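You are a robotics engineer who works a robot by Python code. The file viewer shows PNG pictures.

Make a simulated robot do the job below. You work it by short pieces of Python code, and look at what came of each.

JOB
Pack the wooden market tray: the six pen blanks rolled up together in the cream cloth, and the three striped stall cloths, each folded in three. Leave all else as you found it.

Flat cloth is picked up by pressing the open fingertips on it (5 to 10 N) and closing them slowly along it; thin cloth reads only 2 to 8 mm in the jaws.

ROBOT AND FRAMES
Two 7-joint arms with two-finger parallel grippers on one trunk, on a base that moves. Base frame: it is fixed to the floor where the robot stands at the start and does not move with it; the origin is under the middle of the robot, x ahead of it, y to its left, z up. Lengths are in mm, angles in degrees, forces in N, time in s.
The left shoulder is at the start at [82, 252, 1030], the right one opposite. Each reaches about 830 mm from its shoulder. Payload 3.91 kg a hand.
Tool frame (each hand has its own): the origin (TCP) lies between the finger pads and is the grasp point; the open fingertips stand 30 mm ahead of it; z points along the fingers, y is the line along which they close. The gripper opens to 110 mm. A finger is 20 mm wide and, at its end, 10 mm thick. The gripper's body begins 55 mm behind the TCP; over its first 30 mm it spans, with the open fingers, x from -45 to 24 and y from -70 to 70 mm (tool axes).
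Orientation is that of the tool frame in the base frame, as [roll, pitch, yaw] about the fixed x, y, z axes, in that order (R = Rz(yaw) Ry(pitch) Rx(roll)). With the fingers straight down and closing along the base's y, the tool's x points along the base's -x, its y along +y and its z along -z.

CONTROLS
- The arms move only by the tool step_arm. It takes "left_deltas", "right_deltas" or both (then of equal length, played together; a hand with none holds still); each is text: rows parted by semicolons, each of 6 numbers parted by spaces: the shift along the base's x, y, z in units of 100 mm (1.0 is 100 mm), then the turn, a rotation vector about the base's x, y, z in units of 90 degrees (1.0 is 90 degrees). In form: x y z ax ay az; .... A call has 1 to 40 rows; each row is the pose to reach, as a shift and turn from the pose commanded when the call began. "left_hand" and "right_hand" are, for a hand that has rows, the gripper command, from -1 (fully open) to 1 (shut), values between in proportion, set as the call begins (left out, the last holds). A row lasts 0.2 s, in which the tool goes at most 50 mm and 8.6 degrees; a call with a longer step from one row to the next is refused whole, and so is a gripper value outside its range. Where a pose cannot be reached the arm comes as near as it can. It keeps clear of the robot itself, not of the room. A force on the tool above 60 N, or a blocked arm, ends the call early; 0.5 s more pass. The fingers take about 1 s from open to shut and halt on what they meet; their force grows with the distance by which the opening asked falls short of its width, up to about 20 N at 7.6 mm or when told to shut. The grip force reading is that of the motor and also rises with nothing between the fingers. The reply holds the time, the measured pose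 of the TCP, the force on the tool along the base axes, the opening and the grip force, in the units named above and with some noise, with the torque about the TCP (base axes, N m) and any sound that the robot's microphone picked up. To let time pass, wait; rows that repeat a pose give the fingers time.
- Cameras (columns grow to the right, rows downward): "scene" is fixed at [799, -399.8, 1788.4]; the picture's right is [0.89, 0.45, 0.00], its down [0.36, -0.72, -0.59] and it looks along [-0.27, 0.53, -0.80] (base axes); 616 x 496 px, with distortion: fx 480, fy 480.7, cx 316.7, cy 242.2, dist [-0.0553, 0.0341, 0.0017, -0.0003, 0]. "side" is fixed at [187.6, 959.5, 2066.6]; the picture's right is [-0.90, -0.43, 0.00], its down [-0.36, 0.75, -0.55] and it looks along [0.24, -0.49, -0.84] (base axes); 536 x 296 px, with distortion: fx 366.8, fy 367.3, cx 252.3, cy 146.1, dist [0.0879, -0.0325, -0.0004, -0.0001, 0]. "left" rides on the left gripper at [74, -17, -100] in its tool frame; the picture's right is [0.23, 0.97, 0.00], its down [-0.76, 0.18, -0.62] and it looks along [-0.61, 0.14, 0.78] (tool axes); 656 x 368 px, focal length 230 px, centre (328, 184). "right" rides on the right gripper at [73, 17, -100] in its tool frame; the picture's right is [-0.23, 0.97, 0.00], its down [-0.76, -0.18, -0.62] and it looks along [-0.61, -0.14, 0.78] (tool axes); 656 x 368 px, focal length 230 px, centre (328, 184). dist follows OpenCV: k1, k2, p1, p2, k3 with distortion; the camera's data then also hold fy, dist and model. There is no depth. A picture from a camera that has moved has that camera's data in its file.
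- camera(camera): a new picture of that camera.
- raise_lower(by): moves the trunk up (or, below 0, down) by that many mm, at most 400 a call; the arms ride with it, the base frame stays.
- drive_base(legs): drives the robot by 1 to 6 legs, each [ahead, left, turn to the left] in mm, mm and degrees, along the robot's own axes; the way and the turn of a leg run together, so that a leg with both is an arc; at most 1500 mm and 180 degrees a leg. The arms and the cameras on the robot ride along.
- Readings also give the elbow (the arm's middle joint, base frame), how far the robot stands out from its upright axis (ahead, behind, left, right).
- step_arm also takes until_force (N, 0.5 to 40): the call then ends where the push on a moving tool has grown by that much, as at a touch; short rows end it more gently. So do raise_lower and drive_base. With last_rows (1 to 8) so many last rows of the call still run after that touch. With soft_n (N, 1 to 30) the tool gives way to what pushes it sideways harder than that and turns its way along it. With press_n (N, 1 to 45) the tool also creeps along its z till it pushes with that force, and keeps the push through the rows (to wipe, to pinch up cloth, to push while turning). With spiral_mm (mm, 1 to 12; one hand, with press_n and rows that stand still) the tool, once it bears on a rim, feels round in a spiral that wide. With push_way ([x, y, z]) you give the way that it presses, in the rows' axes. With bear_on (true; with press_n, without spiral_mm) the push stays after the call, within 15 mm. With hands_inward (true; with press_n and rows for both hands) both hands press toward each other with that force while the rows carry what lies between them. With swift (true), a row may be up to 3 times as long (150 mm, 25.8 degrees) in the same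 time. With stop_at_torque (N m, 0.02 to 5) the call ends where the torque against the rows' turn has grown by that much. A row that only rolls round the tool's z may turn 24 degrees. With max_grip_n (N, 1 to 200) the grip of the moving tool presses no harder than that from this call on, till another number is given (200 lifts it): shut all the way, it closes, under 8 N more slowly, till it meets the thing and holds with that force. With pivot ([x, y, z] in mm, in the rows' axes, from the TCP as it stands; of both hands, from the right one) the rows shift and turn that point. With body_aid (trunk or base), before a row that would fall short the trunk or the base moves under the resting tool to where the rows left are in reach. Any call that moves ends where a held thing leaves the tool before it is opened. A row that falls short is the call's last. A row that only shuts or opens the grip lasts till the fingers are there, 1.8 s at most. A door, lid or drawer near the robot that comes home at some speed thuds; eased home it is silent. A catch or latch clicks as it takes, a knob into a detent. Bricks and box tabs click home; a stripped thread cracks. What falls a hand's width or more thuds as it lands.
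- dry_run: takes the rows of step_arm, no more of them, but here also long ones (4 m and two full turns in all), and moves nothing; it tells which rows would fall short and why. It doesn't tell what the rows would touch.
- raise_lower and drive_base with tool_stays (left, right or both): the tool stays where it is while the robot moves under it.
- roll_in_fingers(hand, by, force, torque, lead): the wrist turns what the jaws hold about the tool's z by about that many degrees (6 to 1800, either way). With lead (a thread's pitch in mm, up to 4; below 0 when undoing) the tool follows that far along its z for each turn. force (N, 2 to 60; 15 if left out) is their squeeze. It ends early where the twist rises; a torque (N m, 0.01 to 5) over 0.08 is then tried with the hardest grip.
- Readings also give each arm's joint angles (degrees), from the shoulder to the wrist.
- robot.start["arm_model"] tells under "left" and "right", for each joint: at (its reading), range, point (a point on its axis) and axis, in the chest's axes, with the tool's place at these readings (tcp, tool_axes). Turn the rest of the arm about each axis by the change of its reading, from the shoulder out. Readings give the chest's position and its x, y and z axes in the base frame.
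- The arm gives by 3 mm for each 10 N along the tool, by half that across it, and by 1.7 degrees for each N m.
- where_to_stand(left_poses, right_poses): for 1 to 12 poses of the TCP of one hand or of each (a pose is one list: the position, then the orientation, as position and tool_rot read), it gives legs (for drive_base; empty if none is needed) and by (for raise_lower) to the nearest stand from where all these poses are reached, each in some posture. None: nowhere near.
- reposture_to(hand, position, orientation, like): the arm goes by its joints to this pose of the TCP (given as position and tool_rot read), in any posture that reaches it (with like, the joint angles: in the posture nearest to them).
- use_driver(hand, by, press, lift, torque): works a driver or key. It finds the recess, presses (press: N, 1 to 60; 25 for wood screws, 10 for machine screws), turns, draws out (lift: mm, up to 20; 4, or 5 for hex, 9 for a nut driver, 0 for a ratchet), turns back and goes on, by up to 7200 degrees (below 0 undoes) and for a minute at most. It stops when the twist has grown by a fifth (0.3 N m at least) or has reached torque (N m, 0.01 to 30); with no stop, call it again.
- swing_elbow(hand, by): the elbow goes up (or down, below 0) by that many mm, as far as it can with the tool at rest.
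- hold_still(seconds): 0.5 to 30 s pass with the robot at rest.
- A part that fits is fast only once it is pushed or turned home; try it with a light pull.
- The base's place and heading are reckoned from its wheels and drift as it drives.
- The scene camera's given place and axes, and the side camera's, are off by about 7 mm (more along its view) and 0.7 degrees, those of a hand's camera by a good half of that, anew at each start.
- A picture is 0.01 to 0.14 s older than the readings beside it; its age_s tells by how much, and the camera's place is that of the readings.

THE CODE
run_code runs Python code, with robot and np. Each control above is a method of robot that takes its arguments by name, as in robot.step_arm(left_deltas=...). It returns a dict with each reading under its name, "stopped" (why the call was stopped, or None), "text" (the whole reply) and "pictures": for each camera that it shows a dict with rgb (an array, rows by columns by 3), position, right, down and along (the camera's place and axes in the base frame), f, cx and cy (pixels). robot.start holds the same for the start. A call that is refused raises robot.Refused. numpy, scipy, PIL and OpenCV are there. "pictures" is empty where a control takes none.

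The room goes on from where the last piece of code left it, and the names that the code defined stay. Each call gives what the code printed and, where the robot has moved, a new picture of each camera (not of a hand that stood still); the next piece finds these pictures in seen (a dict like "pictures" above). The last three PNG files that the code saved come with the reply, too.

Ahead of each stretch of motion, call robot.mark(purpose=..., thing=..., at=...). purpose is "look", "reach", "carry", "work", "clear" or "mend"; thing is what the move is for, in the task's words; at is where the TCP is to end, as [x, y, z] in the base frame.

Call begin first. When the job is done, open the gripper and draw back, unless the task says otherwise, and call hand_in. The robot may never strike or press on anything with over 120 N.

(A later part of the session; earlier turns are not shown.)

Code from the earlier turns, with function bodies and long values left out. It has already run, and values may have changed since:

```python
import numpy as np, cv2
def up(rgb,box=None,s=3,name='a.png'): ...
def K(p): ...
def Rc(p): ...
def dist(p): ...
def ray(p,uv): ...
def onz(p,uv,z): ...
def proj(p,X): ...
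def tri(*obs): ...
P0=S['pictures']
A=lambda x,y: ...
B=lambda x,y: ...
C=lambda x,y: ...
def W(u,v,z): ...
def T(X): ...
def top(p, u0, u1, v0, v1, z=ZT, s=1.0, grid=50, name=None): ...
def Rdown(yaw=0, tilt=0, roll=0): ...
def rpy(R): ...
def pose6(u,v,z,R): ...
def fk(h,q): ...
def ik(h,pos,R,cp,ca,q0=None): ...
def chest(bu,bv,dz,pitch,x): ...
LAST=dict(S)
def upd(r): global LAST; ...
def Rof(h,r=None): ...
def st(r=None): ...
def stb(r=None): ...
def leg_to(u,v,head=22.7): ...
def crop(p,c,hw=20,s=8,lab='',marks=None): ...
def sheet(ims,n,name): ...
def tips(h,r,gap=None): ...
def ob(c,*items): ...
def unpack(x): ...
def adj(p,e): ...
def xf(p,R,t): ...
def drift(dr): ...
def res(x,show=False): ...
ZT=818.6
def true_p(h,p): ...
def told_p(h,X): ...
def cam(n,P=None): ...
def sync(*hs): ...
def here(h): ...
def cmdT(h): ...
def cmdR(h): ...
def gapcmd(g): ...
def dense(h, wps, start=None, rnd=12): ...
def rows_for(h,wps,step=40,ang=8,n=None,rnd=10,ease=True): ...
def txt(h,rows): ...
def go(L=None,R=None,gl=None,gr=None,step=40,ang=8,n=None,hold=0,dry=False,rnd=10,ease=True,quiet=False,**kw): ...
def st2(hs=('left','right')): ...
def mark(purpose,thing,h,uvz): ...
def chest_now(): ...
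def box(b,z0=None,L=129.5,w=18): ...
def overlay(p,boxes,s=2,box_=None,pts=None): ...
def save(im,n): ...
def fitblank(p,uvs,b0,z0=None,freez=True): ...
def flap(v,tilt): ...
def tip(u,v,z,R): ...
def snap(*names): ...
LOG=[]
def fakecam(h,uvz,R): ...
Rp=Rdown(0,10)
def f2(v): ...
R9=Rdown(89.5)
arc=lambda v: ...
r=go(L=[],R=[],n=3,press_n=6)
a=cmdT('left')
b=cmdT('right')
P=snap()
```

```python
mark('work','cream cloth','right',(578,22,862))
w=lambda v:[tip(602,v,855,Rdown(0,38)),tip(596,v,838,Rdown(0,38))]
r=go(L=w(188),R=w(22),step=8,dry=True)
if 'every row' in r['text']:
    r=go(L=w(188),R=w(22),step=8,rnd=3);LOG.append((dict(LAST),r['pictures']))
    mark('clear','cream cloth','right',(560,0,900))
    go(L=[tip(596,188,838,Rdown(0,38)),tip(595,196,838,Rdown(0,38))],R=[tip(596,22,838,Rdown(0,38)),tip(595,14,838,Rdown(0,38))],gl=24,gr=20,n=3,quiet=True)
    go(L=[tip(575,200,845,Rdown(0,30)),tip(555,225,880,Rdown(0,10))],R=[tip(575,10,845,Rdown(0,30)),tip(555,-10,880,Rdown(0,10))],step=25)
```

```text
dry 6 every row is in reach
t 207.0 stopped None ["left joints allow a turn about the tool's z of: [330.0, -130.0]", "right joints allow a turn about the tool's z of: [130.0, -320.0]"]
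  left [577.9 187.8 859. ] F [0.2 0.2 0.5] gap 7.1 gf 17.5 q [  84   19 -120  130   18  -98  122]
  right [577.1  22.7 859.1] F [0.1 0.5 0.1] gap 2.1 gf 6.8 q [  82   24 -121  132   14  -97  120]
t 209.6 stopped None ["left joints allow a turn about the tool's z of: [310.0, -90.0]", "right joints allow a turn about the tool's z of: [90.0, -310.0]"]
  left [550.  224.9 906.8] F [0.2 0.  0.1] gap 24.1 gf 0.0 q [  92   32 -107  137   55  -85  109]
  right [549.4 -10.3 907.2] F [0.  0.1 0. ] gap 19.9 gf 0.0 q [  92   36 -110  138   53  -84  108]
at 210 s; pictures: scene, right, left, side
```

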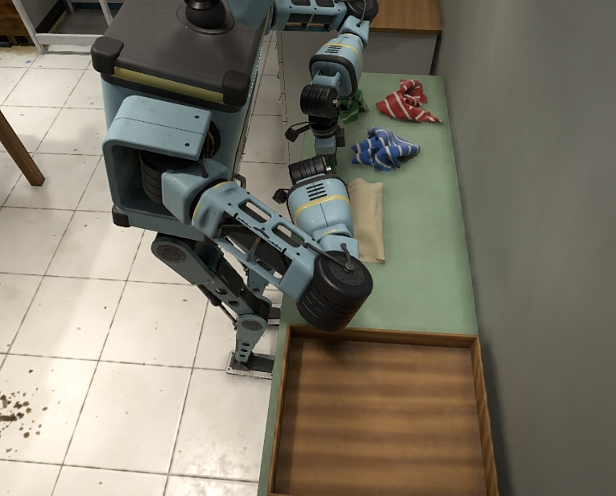

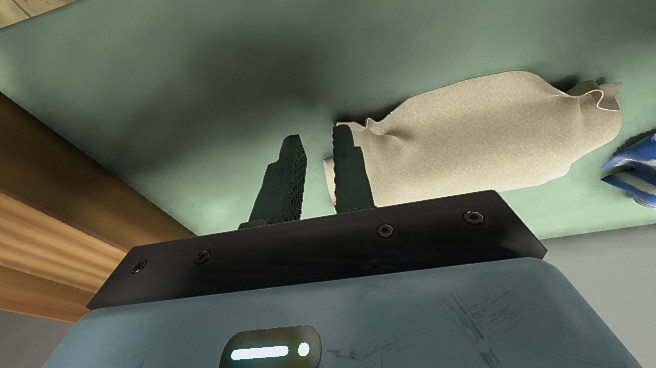

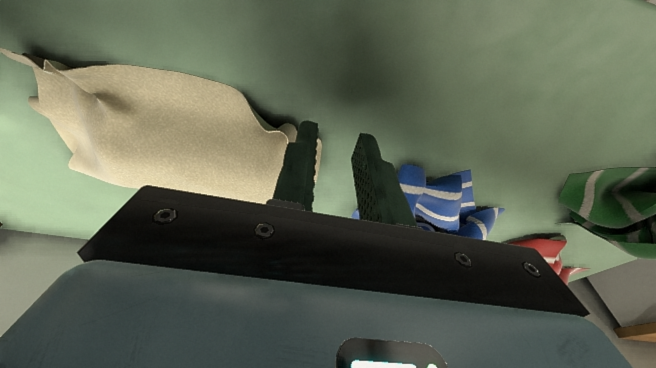

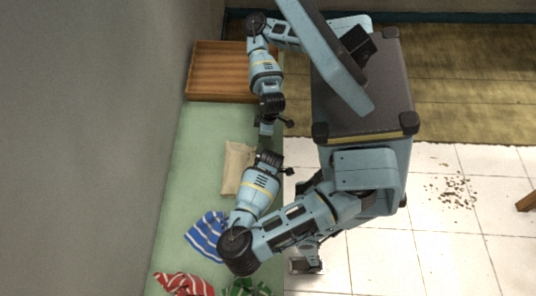

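```python
P=snap();LOG.append((dict(LAST),P))
save(np.hstack([top(cam('side',P),540,740,-50,270,z=845,s=2.5,grid=20),top(cam('scene',P),540,740,-50,270,z=845,s=2.5,grid=20)]),'b.png')
save(np.hstack([top(cam(h,P),540,700,-50,270,z=826,s=2.5,grid=20) for h in('left','right')]),'a.png')
save(cv2.resize(np.vstack([P['left']['rgb'][20:230,0:400],P['right']['rgb'][20:230,256:656]]),None,fx=3,fy=3,interpolation=cv2.INTER_CUBIC),'c.png')
```

```text
at 210 s; pictures: b.png, a.png, c.png
```

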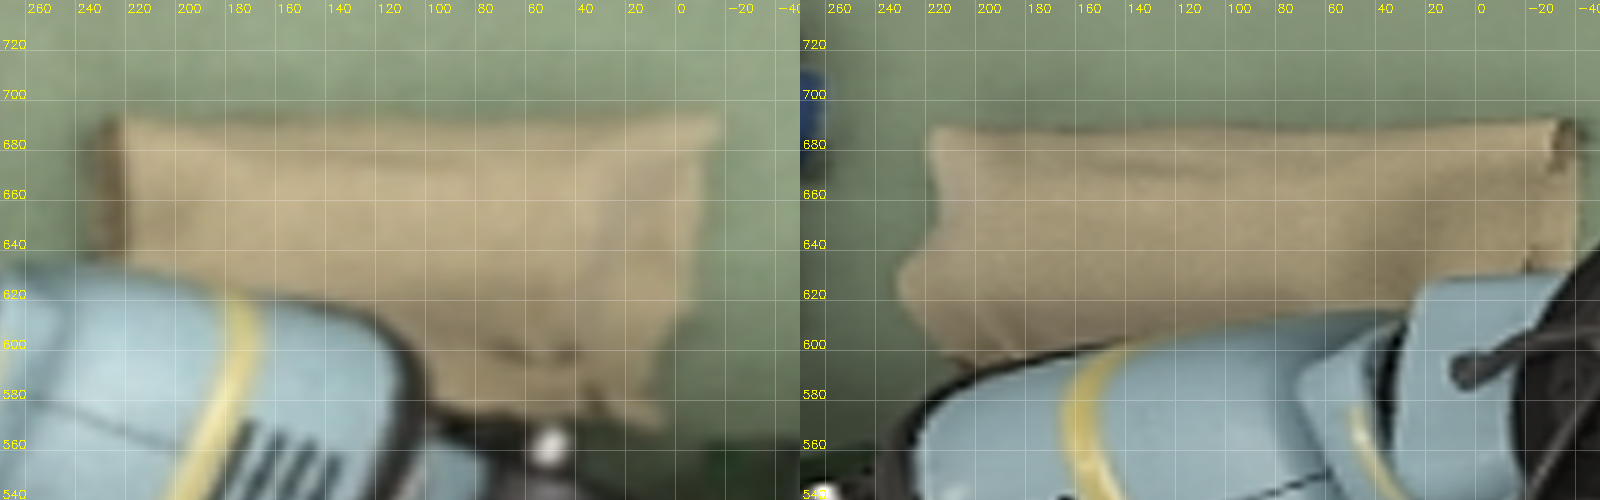

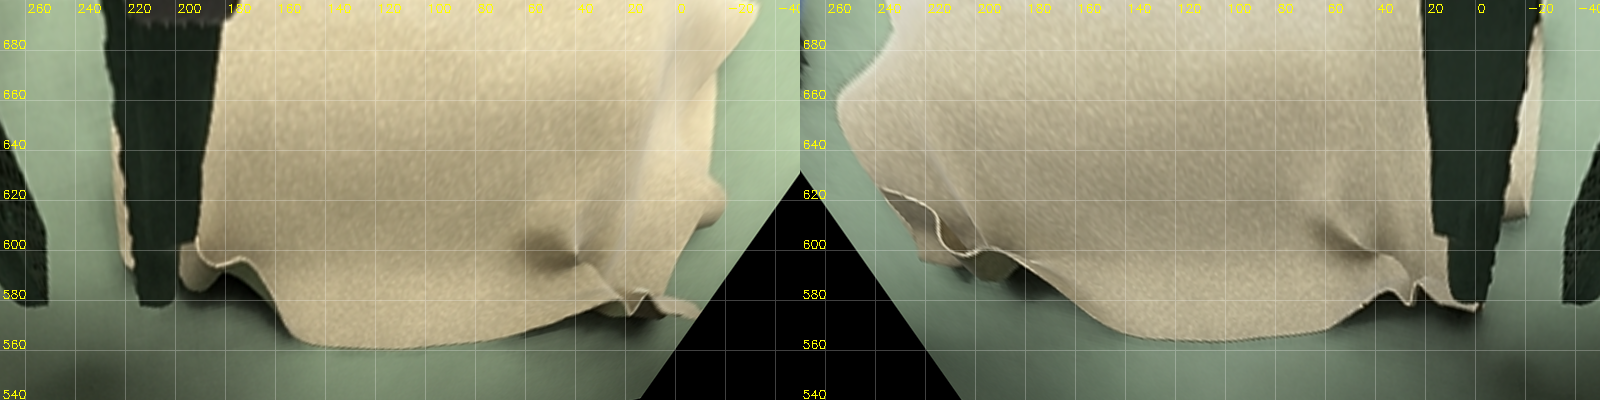

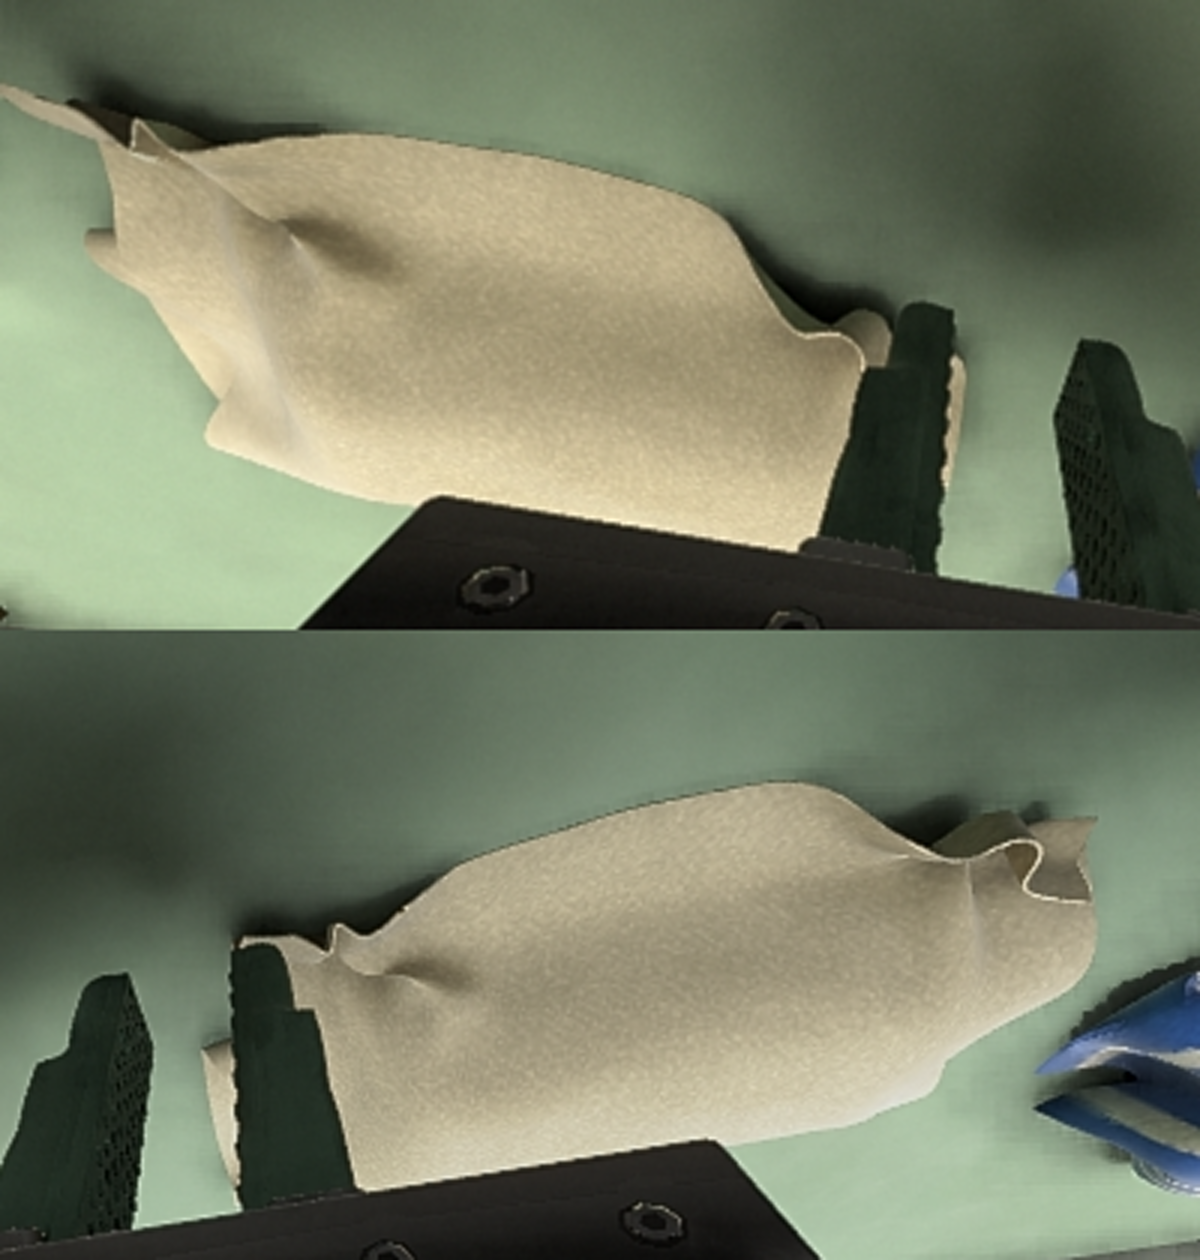

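```python
mark('reach','roll of pen blanks','right',(644,107,857))
go(R=[tip(590,40,895,Rdown(40)),tip(643,107,895,R9),tip(643,107,872,R9)],L=[tip(600,300,935,Rdown(0,0)),tip(690,400,950,Rdown(0,0))],gr=110)
r=go(R=[tip(643,107,827,R9)],step=10,until_force=8);LOG.append((dict(LAST),r['pictures']))
```

```text
t 212.7 stopped None ["left joints allow a turn about the tool's z of: [220.0, -110.0]", "right joints allow a turn about the tool's z of: [170.0, -170.0]"]
  left [690.3 400.3 977.5] F [-0.1  0.3 -0.1] gap 24.1 gf 0.1 q [104  59 -99 115  86 -81  56]
  right [642.9 107.2 899.7] F [-0.  -0.1  0.2] gap 110.0 gf 0.0 q [ 100   13 -109  104   80  -72    3]
t 215.1 stopped None ["right joints allow a turn about the tool's z of: [200.0, -170.0]"]
  right [642.6 106.9 854.7] F [ 0.1 -0.2 -0.2] gap 110.0 gf 0.1 q [  96   12 -112  100   76  -69    3]
at 215 s; pictures: scene, right, left, side
```

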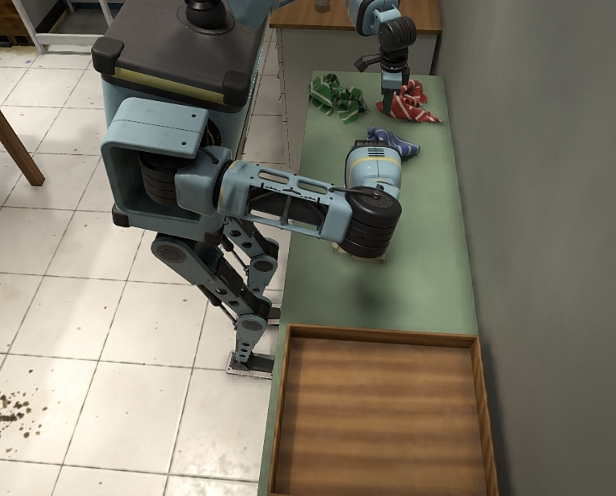

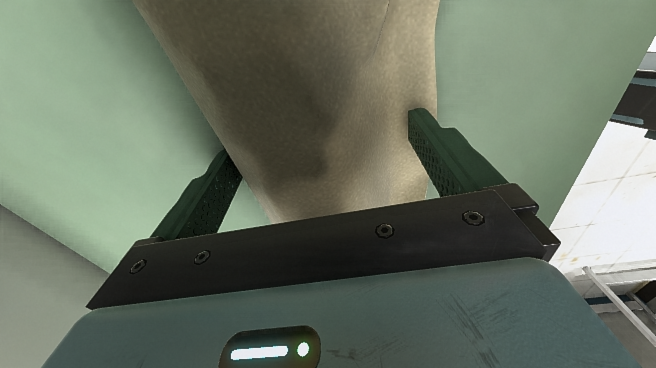

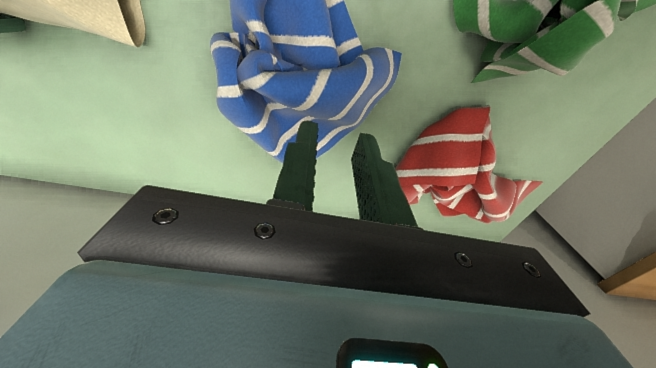

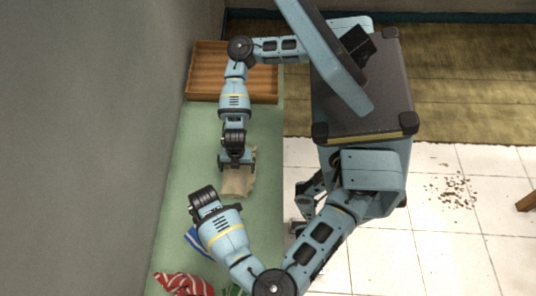

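```python
go(R=[],gr=0,n=6,max_grip_n=20)
mark('carry','roll of pen blanks','right',(643,107,885))
go(R=[tip(643,107,852,R9)],step=8,hold=2)
print(LAST['text'])
```

```text
t 218.3 stopped None ["right joints allow a turn about the tool's z of: [200.0, -170.0]"]
  right [642.1 107.2 855. ] F [-3.7 -0.5  0. ] gap 76.4 gf 18.1 q [  96   12 -112  100   77  -69    2]
t 220.0 stopped None ["right joints allow a turn about the tool's z of: [190.0, -170.0]"]
  right [643.4 106.9 878.4] F [ 2.3  0.4 -2.6] gap 75.8 gf 18.9 q [  98   13 -110  102   78  -71    4]
time_s: 220.0
left_position: [478.2, 632.2, 978.8]
left_tool_rot: [-179.9, -0.2, -157.4]
left_wrist_force: [0.0, 0.2, 0.1]
left_mean force: [-0.02, 0.16, 0.08]
left_wrist_torque: [-0.03, -0.01, 0.01]
left_finger_gap: 24.1
left_grasp_force: 0.2
left_joint angles: [104.1, 58.7, -98.8, 114.8, 85.6, -81.4, 56.4]
left_elbow: [210.0, 777.1, 1217.0]
right_position: [545.8, 340.4, 873.5]
right_tool_rot: [-179.9, -0.4, -67.5]
right_wrist_force: [2.0, 1.3, -2.6]
right_mean force: [0.03, 0.14, -3.5]
right_wrist_torque: [-0.06, 0.0, 0.01]
right_finger_gap: 75.8
right_grasp_force: 18.9
right_joint angles: [98.0, 12.7, -110.5, 102.5, 77.5, -70.7, 3.5]
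right_elbow: [644.1, 71.1, 1174.2]
right joints allow a turn about the tool's z of: [190.0, -170.0]
trunk travel left (down, up): [-480.0, 34.0]
robot x, y, heading: [196.6, 210.7, 22.5]
stands out: [470.0, 280.0, 590.0, 360.0]
chest position: [210.1, 212.3, 1231.4]
chest axes: [[0.8905, 0.3708, -0.2638], [-0.3844, 0.9232, 0.0], [0.2435, 0.1014, 0.9646]]
at 220 s; pictures: scene, right, side
```

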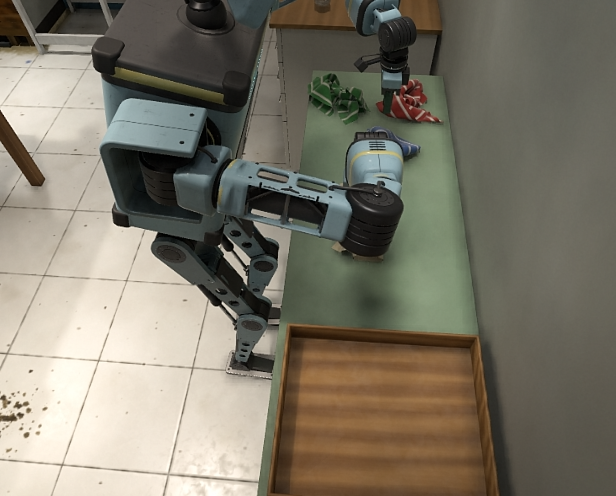

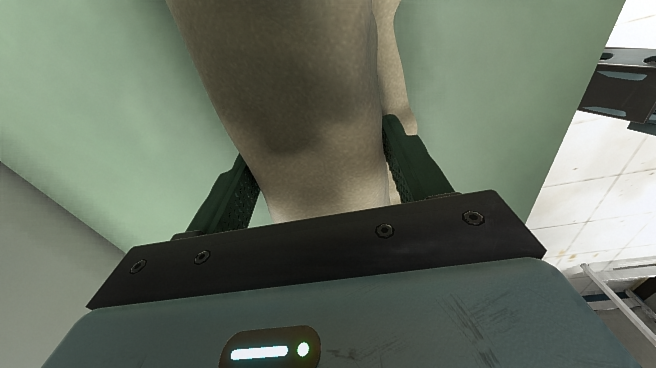

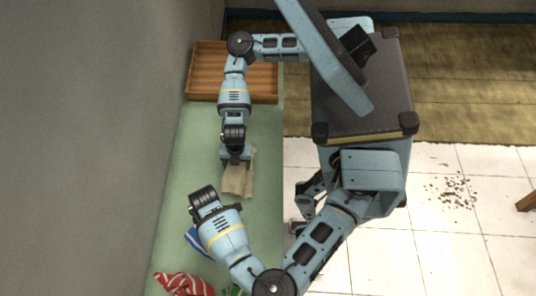

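```python
R90=Rdown(90)
mark('carry','roll of pen blanks','right',(556,-395,866))
wp=[tip(643,100,915,R90),tip(635,0,932,R90),tip(605,-340,932,R90),tip(600,-395,920,R90),tip(598,-395,885,R90)]
r=go(R=wp+[tip(590,-395,850,R90),tip(556,-395,834,R90)],step=40,dry=True)
if 'every row' in r['text']: go(R=wp,step=36,rnd=15)
```

```text
dry 18 every row is in reach
t 224.2 stopped stopped in row 13 (right hand): the held thing left the tool; the commanded pose is now the measured one ["right joints allow a turn about the tool's z of: [210.0, -130.0]", 'stopped in row 13 (right hand): the held thing left the tool; the commanded pose is now the measured one']
  right [ 613.6 -239.8  959. ] F [0.2 0.1 0.1] gap 0.0 gf 15.8 q [ 114   76 -116  127   80  -75  -39]
at 224 s; pictures: scene, right, side
```

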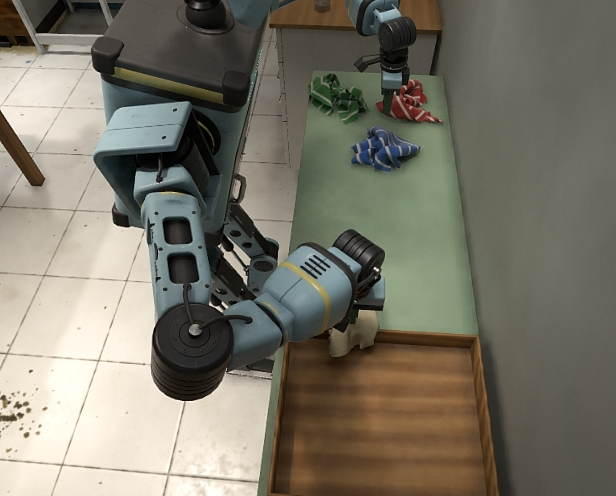

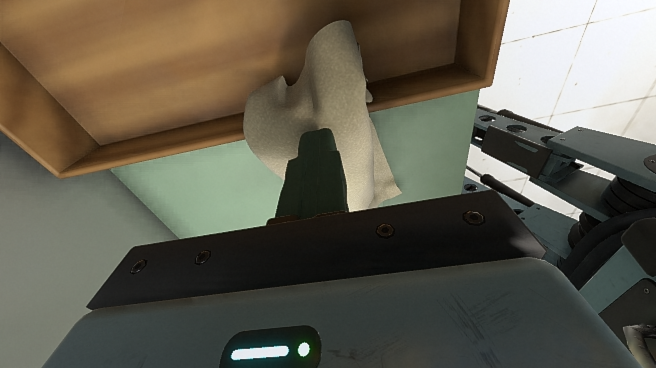

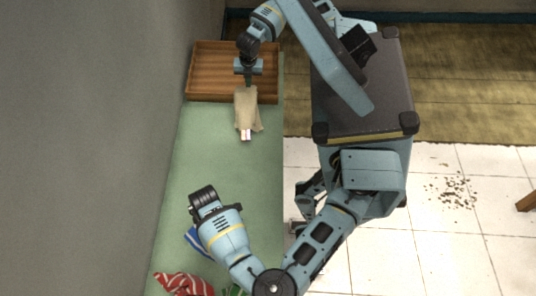

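```python
P=dict(seen);LOG.append((dict(LAST),P))
save(np.hstack([top(cam('right',P),460,700,-600,-200,z=877.3,s=2,grid=20),top(cam('side',P),460,700,-600,-200,z=877.3,s=2,grid=20)]),'a.png')
save(np.hstack([top(cam('scene',P0),460,920,-600,-200,z=877.3,s=2,grid=20),top(cam('scene',P0),460,920,-600,-200,z=828,s=2,grid=20)]),'b.png')
up(P['scene']['rgb'],(270,300,430,496),5,'c.png')
```

```text
at 224 s; pictures: a.png, b.png, c.png
```

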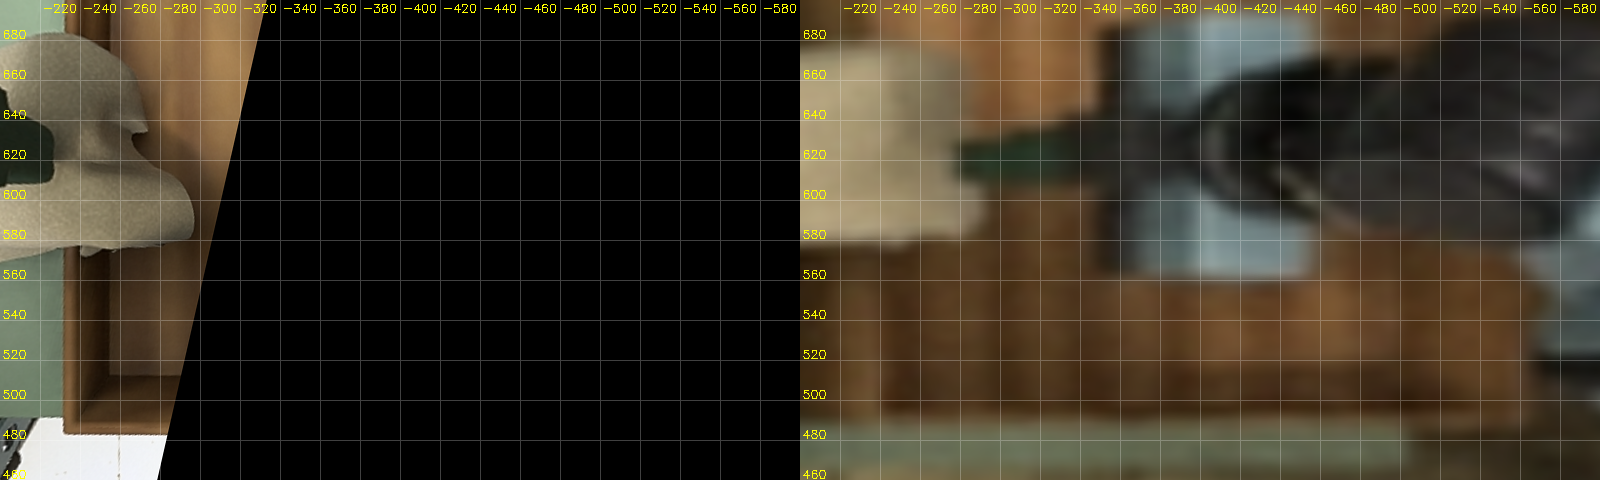

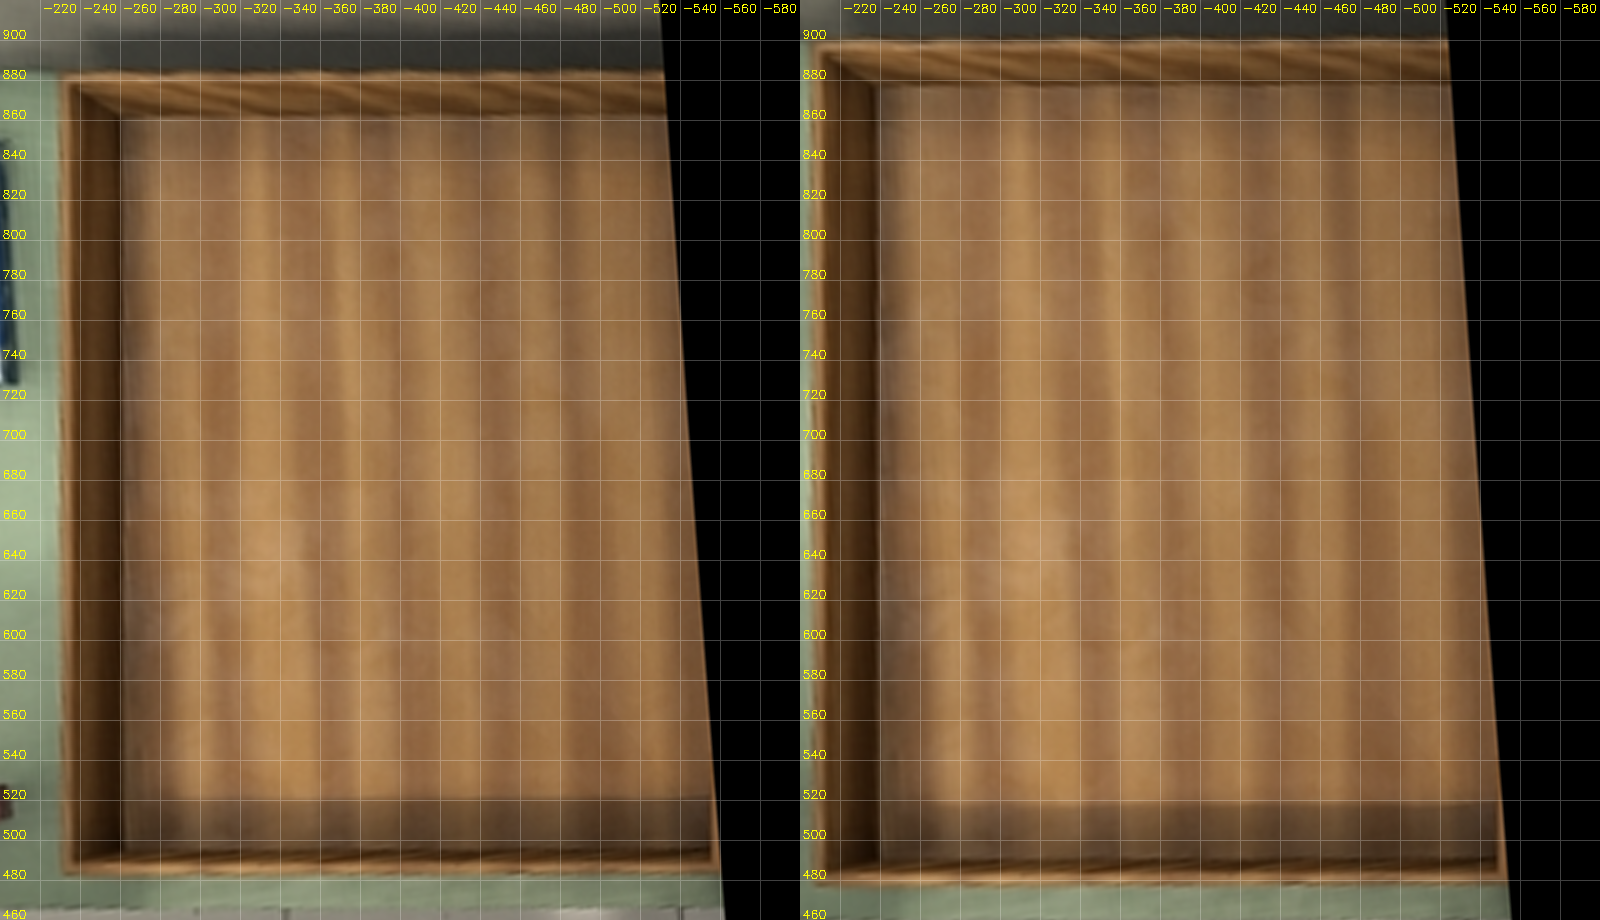

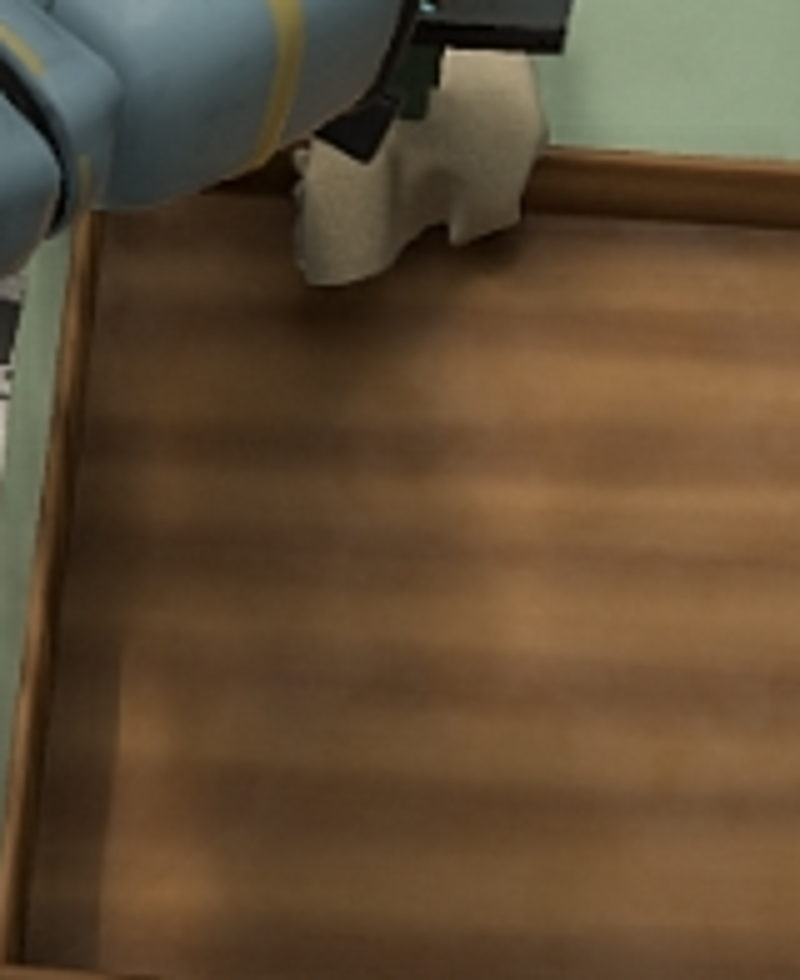

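```python
import inspect
P=snap('scene','side','left','right')
print(type(P))
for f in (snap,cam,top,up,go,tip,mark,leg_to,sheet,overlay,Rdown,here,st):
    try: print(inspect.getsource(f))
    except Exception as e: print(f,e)
```

```text
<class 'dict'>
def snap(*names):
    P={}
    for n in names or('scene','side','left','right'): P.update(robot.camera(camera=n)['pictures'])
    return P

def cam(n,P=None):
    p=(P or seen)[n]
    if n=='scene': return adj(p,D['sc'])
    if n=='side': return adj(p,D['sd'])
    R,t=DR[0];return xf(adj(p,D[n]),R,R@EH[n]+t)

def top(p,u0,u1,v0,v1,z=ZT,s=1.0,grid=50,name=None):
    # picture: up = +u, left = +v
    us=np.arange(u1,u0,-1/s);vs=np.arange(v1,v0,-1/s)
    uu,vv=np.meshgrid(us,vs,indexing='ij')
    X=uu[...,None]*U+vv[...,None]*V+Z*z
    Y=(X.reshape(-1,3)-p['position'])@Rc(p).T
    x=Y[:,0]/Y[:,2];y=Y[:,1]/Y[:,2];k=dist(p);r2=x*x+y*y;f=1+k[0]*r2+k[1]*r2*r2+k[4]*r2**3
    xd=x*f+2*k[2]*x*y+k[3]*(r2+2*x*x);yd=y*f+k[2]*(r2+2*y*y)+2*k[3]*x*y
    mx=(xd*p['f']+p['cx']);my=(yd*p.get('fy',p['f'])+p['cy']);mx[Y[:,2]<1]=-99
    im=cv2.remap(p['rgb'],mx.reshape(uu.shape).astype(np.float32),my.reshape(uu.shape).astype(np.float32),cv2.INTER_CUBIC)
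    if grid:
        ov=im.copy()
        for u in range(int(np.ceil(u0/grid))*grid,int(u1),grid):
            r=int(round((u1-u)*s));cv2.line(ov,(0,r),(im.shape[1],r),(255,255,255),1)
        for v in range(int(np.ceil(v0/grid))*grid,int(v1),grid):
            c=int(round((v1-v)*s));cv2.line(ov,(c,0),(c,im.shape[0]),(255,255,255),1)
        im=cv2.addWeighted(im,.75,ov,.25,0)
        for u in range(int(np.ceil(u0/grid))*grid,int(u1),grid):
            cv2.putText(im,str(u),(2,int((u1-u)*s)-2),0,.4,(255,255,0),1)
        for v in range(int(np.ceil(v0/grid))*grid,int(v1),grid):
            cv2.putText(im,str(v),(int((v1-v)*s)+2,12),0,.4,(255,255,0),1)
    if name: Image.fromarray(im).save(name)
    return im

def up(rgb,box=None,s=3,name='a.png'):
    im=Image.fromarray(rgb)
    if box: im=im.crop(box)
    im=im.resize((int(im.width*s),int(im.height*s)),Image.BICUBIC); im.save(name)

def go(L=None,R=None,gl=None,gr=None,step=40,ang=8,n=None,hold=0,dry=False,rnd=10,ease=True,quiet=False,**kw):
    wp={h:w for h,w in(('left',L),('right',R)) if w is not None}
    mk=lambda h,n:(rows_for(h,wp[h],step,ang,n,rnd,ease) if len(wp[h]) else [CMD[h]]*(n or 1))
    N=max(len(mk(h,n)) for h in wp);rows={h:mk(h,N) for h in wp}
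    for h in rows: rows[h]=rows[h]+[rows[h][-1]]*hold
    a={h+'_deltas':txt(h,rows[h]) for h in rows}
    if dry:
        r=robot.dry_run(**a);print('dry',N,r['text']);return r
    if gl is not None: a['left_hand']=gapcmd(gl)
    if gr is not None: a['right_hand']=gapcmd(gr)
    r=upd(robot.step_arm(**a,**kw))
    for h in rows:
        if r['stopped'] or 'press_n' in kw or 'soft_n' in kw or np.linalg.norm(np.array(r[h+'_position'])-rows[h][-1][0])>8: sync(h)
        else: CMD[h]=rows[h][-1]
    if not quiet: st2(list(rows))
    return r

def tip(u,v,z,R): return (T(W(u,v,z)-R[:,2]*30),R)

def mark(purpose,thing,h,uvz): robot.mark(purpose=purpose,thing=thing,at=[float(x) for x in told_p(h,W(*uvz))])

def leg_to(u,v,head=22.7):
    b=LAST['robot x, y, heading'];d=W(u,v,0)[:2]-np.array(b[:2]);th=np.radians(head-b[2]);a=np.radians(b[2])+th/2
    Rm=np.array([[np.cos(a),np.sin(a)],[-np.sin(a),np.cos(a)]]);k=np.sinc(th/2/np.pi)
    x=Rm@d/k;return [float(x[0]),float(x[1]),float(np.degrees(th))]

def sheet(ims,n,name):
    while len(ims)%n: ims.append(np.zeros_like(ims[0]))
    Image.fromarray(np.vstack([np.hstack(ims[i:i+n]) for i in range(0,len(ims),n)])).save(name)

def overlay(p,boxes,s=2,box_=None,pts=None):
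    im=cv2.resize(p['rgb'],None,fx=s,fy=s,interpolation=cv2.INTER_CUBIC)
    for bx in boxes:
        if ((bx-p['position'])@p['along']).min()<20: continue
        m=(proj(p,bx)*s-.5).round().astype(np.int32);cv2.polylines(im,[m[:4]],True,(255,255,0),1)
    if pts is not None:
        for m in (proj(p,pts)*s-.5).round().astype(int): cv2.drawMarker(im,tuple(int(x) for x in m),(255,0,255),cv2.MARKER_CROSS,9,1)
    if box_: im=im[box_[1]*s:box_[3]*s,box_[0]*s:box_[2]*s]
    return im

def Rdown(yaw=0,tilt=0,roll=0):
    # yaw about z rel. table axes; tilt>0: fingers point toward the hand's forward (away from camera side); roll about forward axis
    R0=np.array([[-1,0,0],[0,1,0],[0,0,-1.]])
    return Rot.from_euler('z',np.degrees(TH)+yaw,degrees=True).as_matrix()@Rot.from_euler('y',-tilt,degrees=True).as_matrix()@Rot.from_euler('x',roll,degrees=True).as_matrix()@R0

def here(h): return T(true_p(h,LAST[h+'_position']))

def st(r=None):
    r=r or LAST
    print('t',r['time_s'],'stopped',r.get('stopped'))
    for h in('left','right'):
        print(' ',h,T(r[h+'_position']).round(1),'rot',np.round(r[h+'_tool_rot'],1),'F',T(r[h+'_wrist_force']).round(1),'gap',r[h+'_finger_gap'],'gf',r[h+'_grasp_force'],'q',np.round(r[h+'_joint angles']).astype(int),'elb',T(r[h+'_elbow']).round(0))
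at 224 s; pictures: none, as the robot has not moved
```

```python
up(P['scene']['rgb'],None,2,'a.png')
up(P['side']['rgb'],None,2.4,'b.png')
up(P['right']['rgb'],None,2,'c.png')
st()
```

```text
t 224.2 stopped stopped in row 13 (right hand): the held thing left the tool; the commanded pose is now the measured one
  left [684.9 398.9 978.1] rot [-179.9   -0.3 -157.4] F [0.3 0.1 0.3] gap 24.1 gf 0.1 q [104  59 -99 115  86 -81  56] elb [ 493.  636. 1218.]
  right [ 606.3 -243.4  954.1] rot [-179.9   -0.4  -66.9] F [0.2 0.1 0.1] gap 0.0 gf 15.8 q [ 114   76 -116  127   80  -75  -39] elb [ 398. -455. 1229.]
at 224 s; pictures: a.png, b.png, c.png
```

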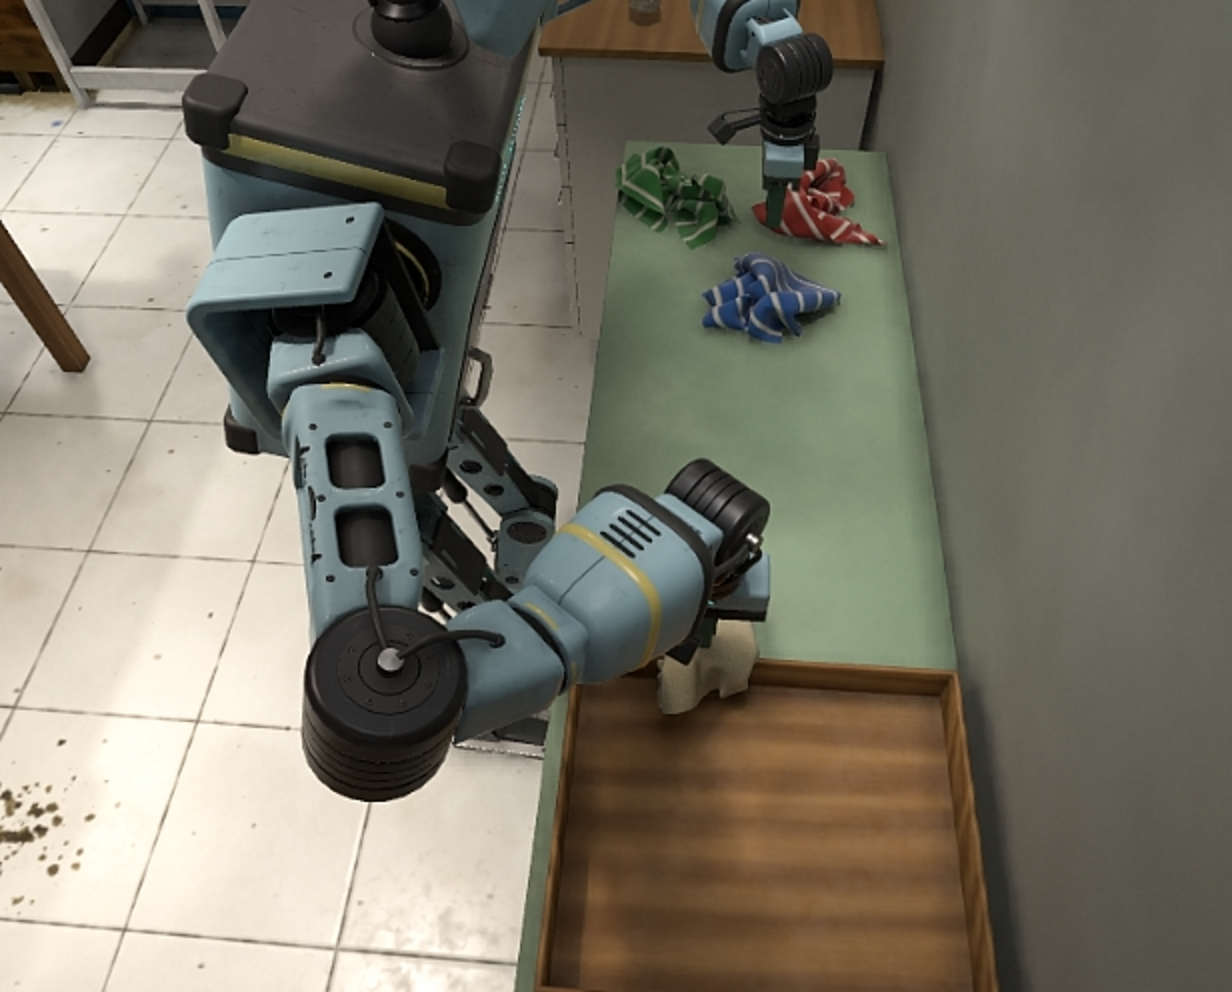

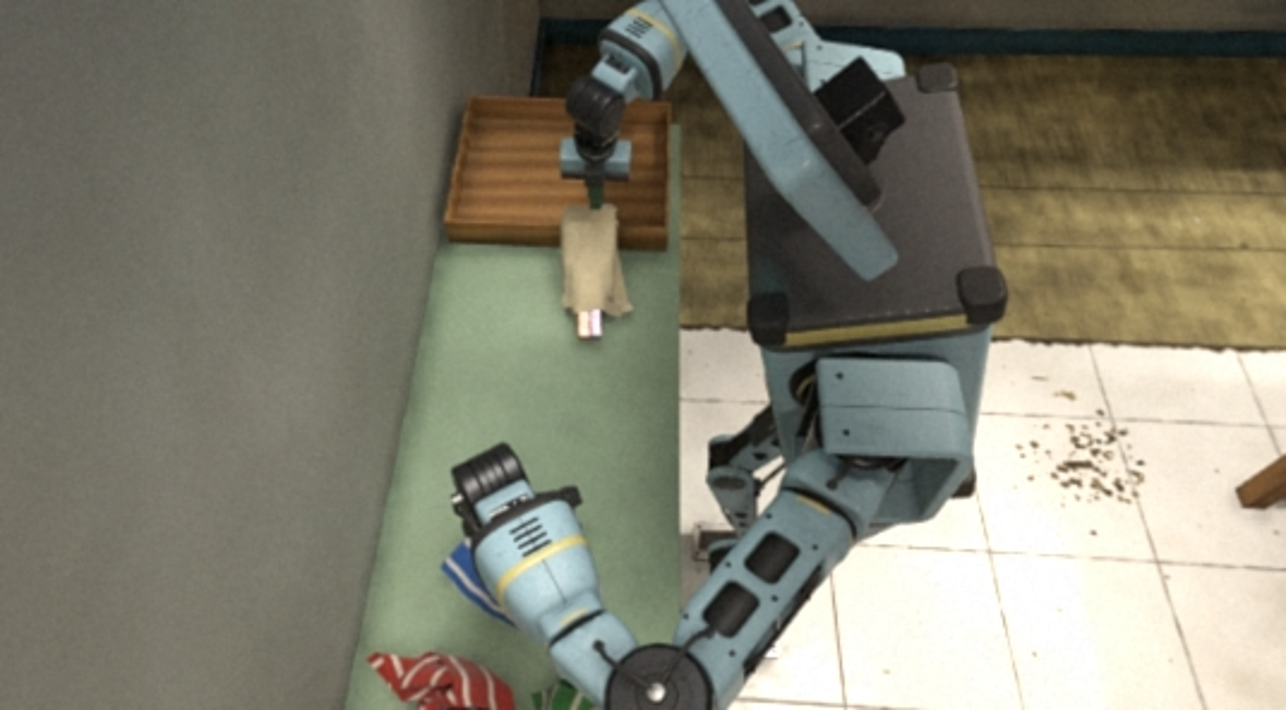

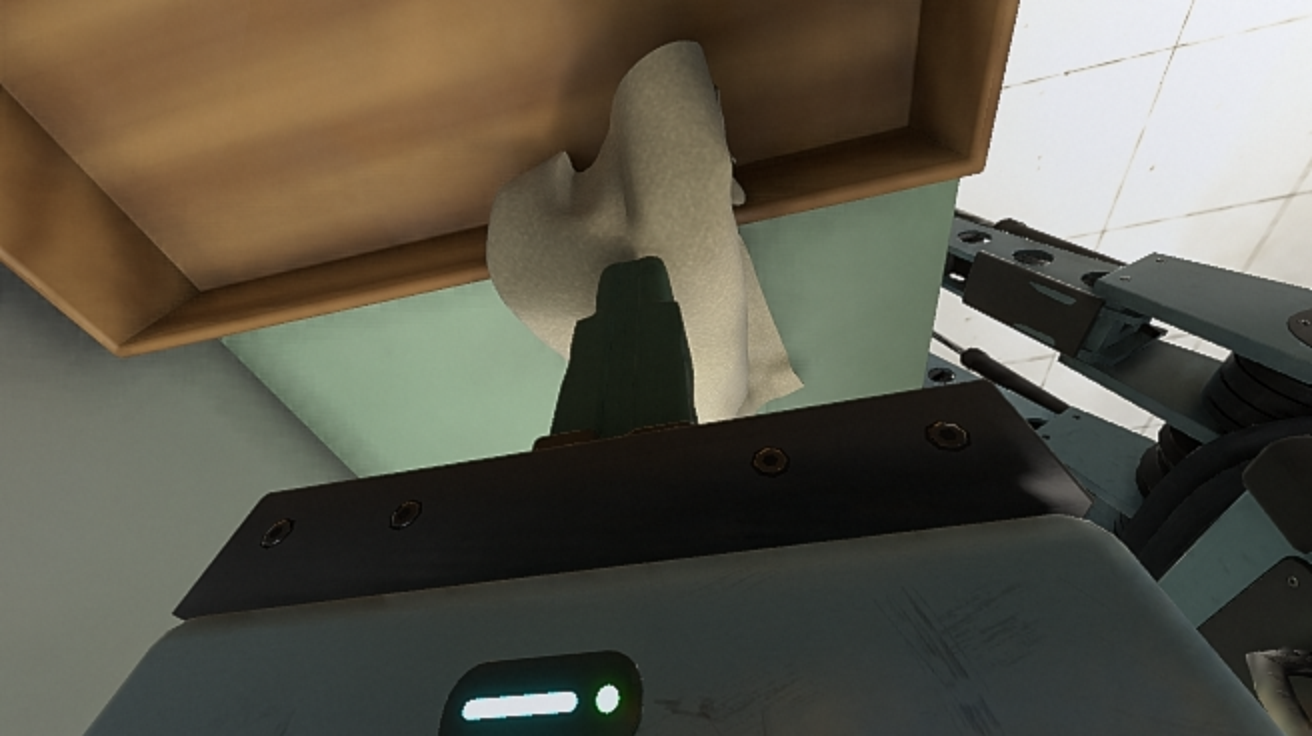

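```python
up(P['side']['rgb'],(215,65,285,160),10,'a.png')
ims=[top(cam('side',P),500,760,-340,60,z=ZT+20,s=2),top(cam('scene',P),500,760,-340,60,z=877,s=2),top(cam('right',P),500,760,-340,60,z=877,s=2),top(cam('left',P),500,760,-340,60,z=ZT+20,s=2)]
sheet(ims,2,'b.png')
up(P['left']['rgb'],None,2,'c.png')
```

```text
at 224 s; pictures: a.png, b.png, c.png
```

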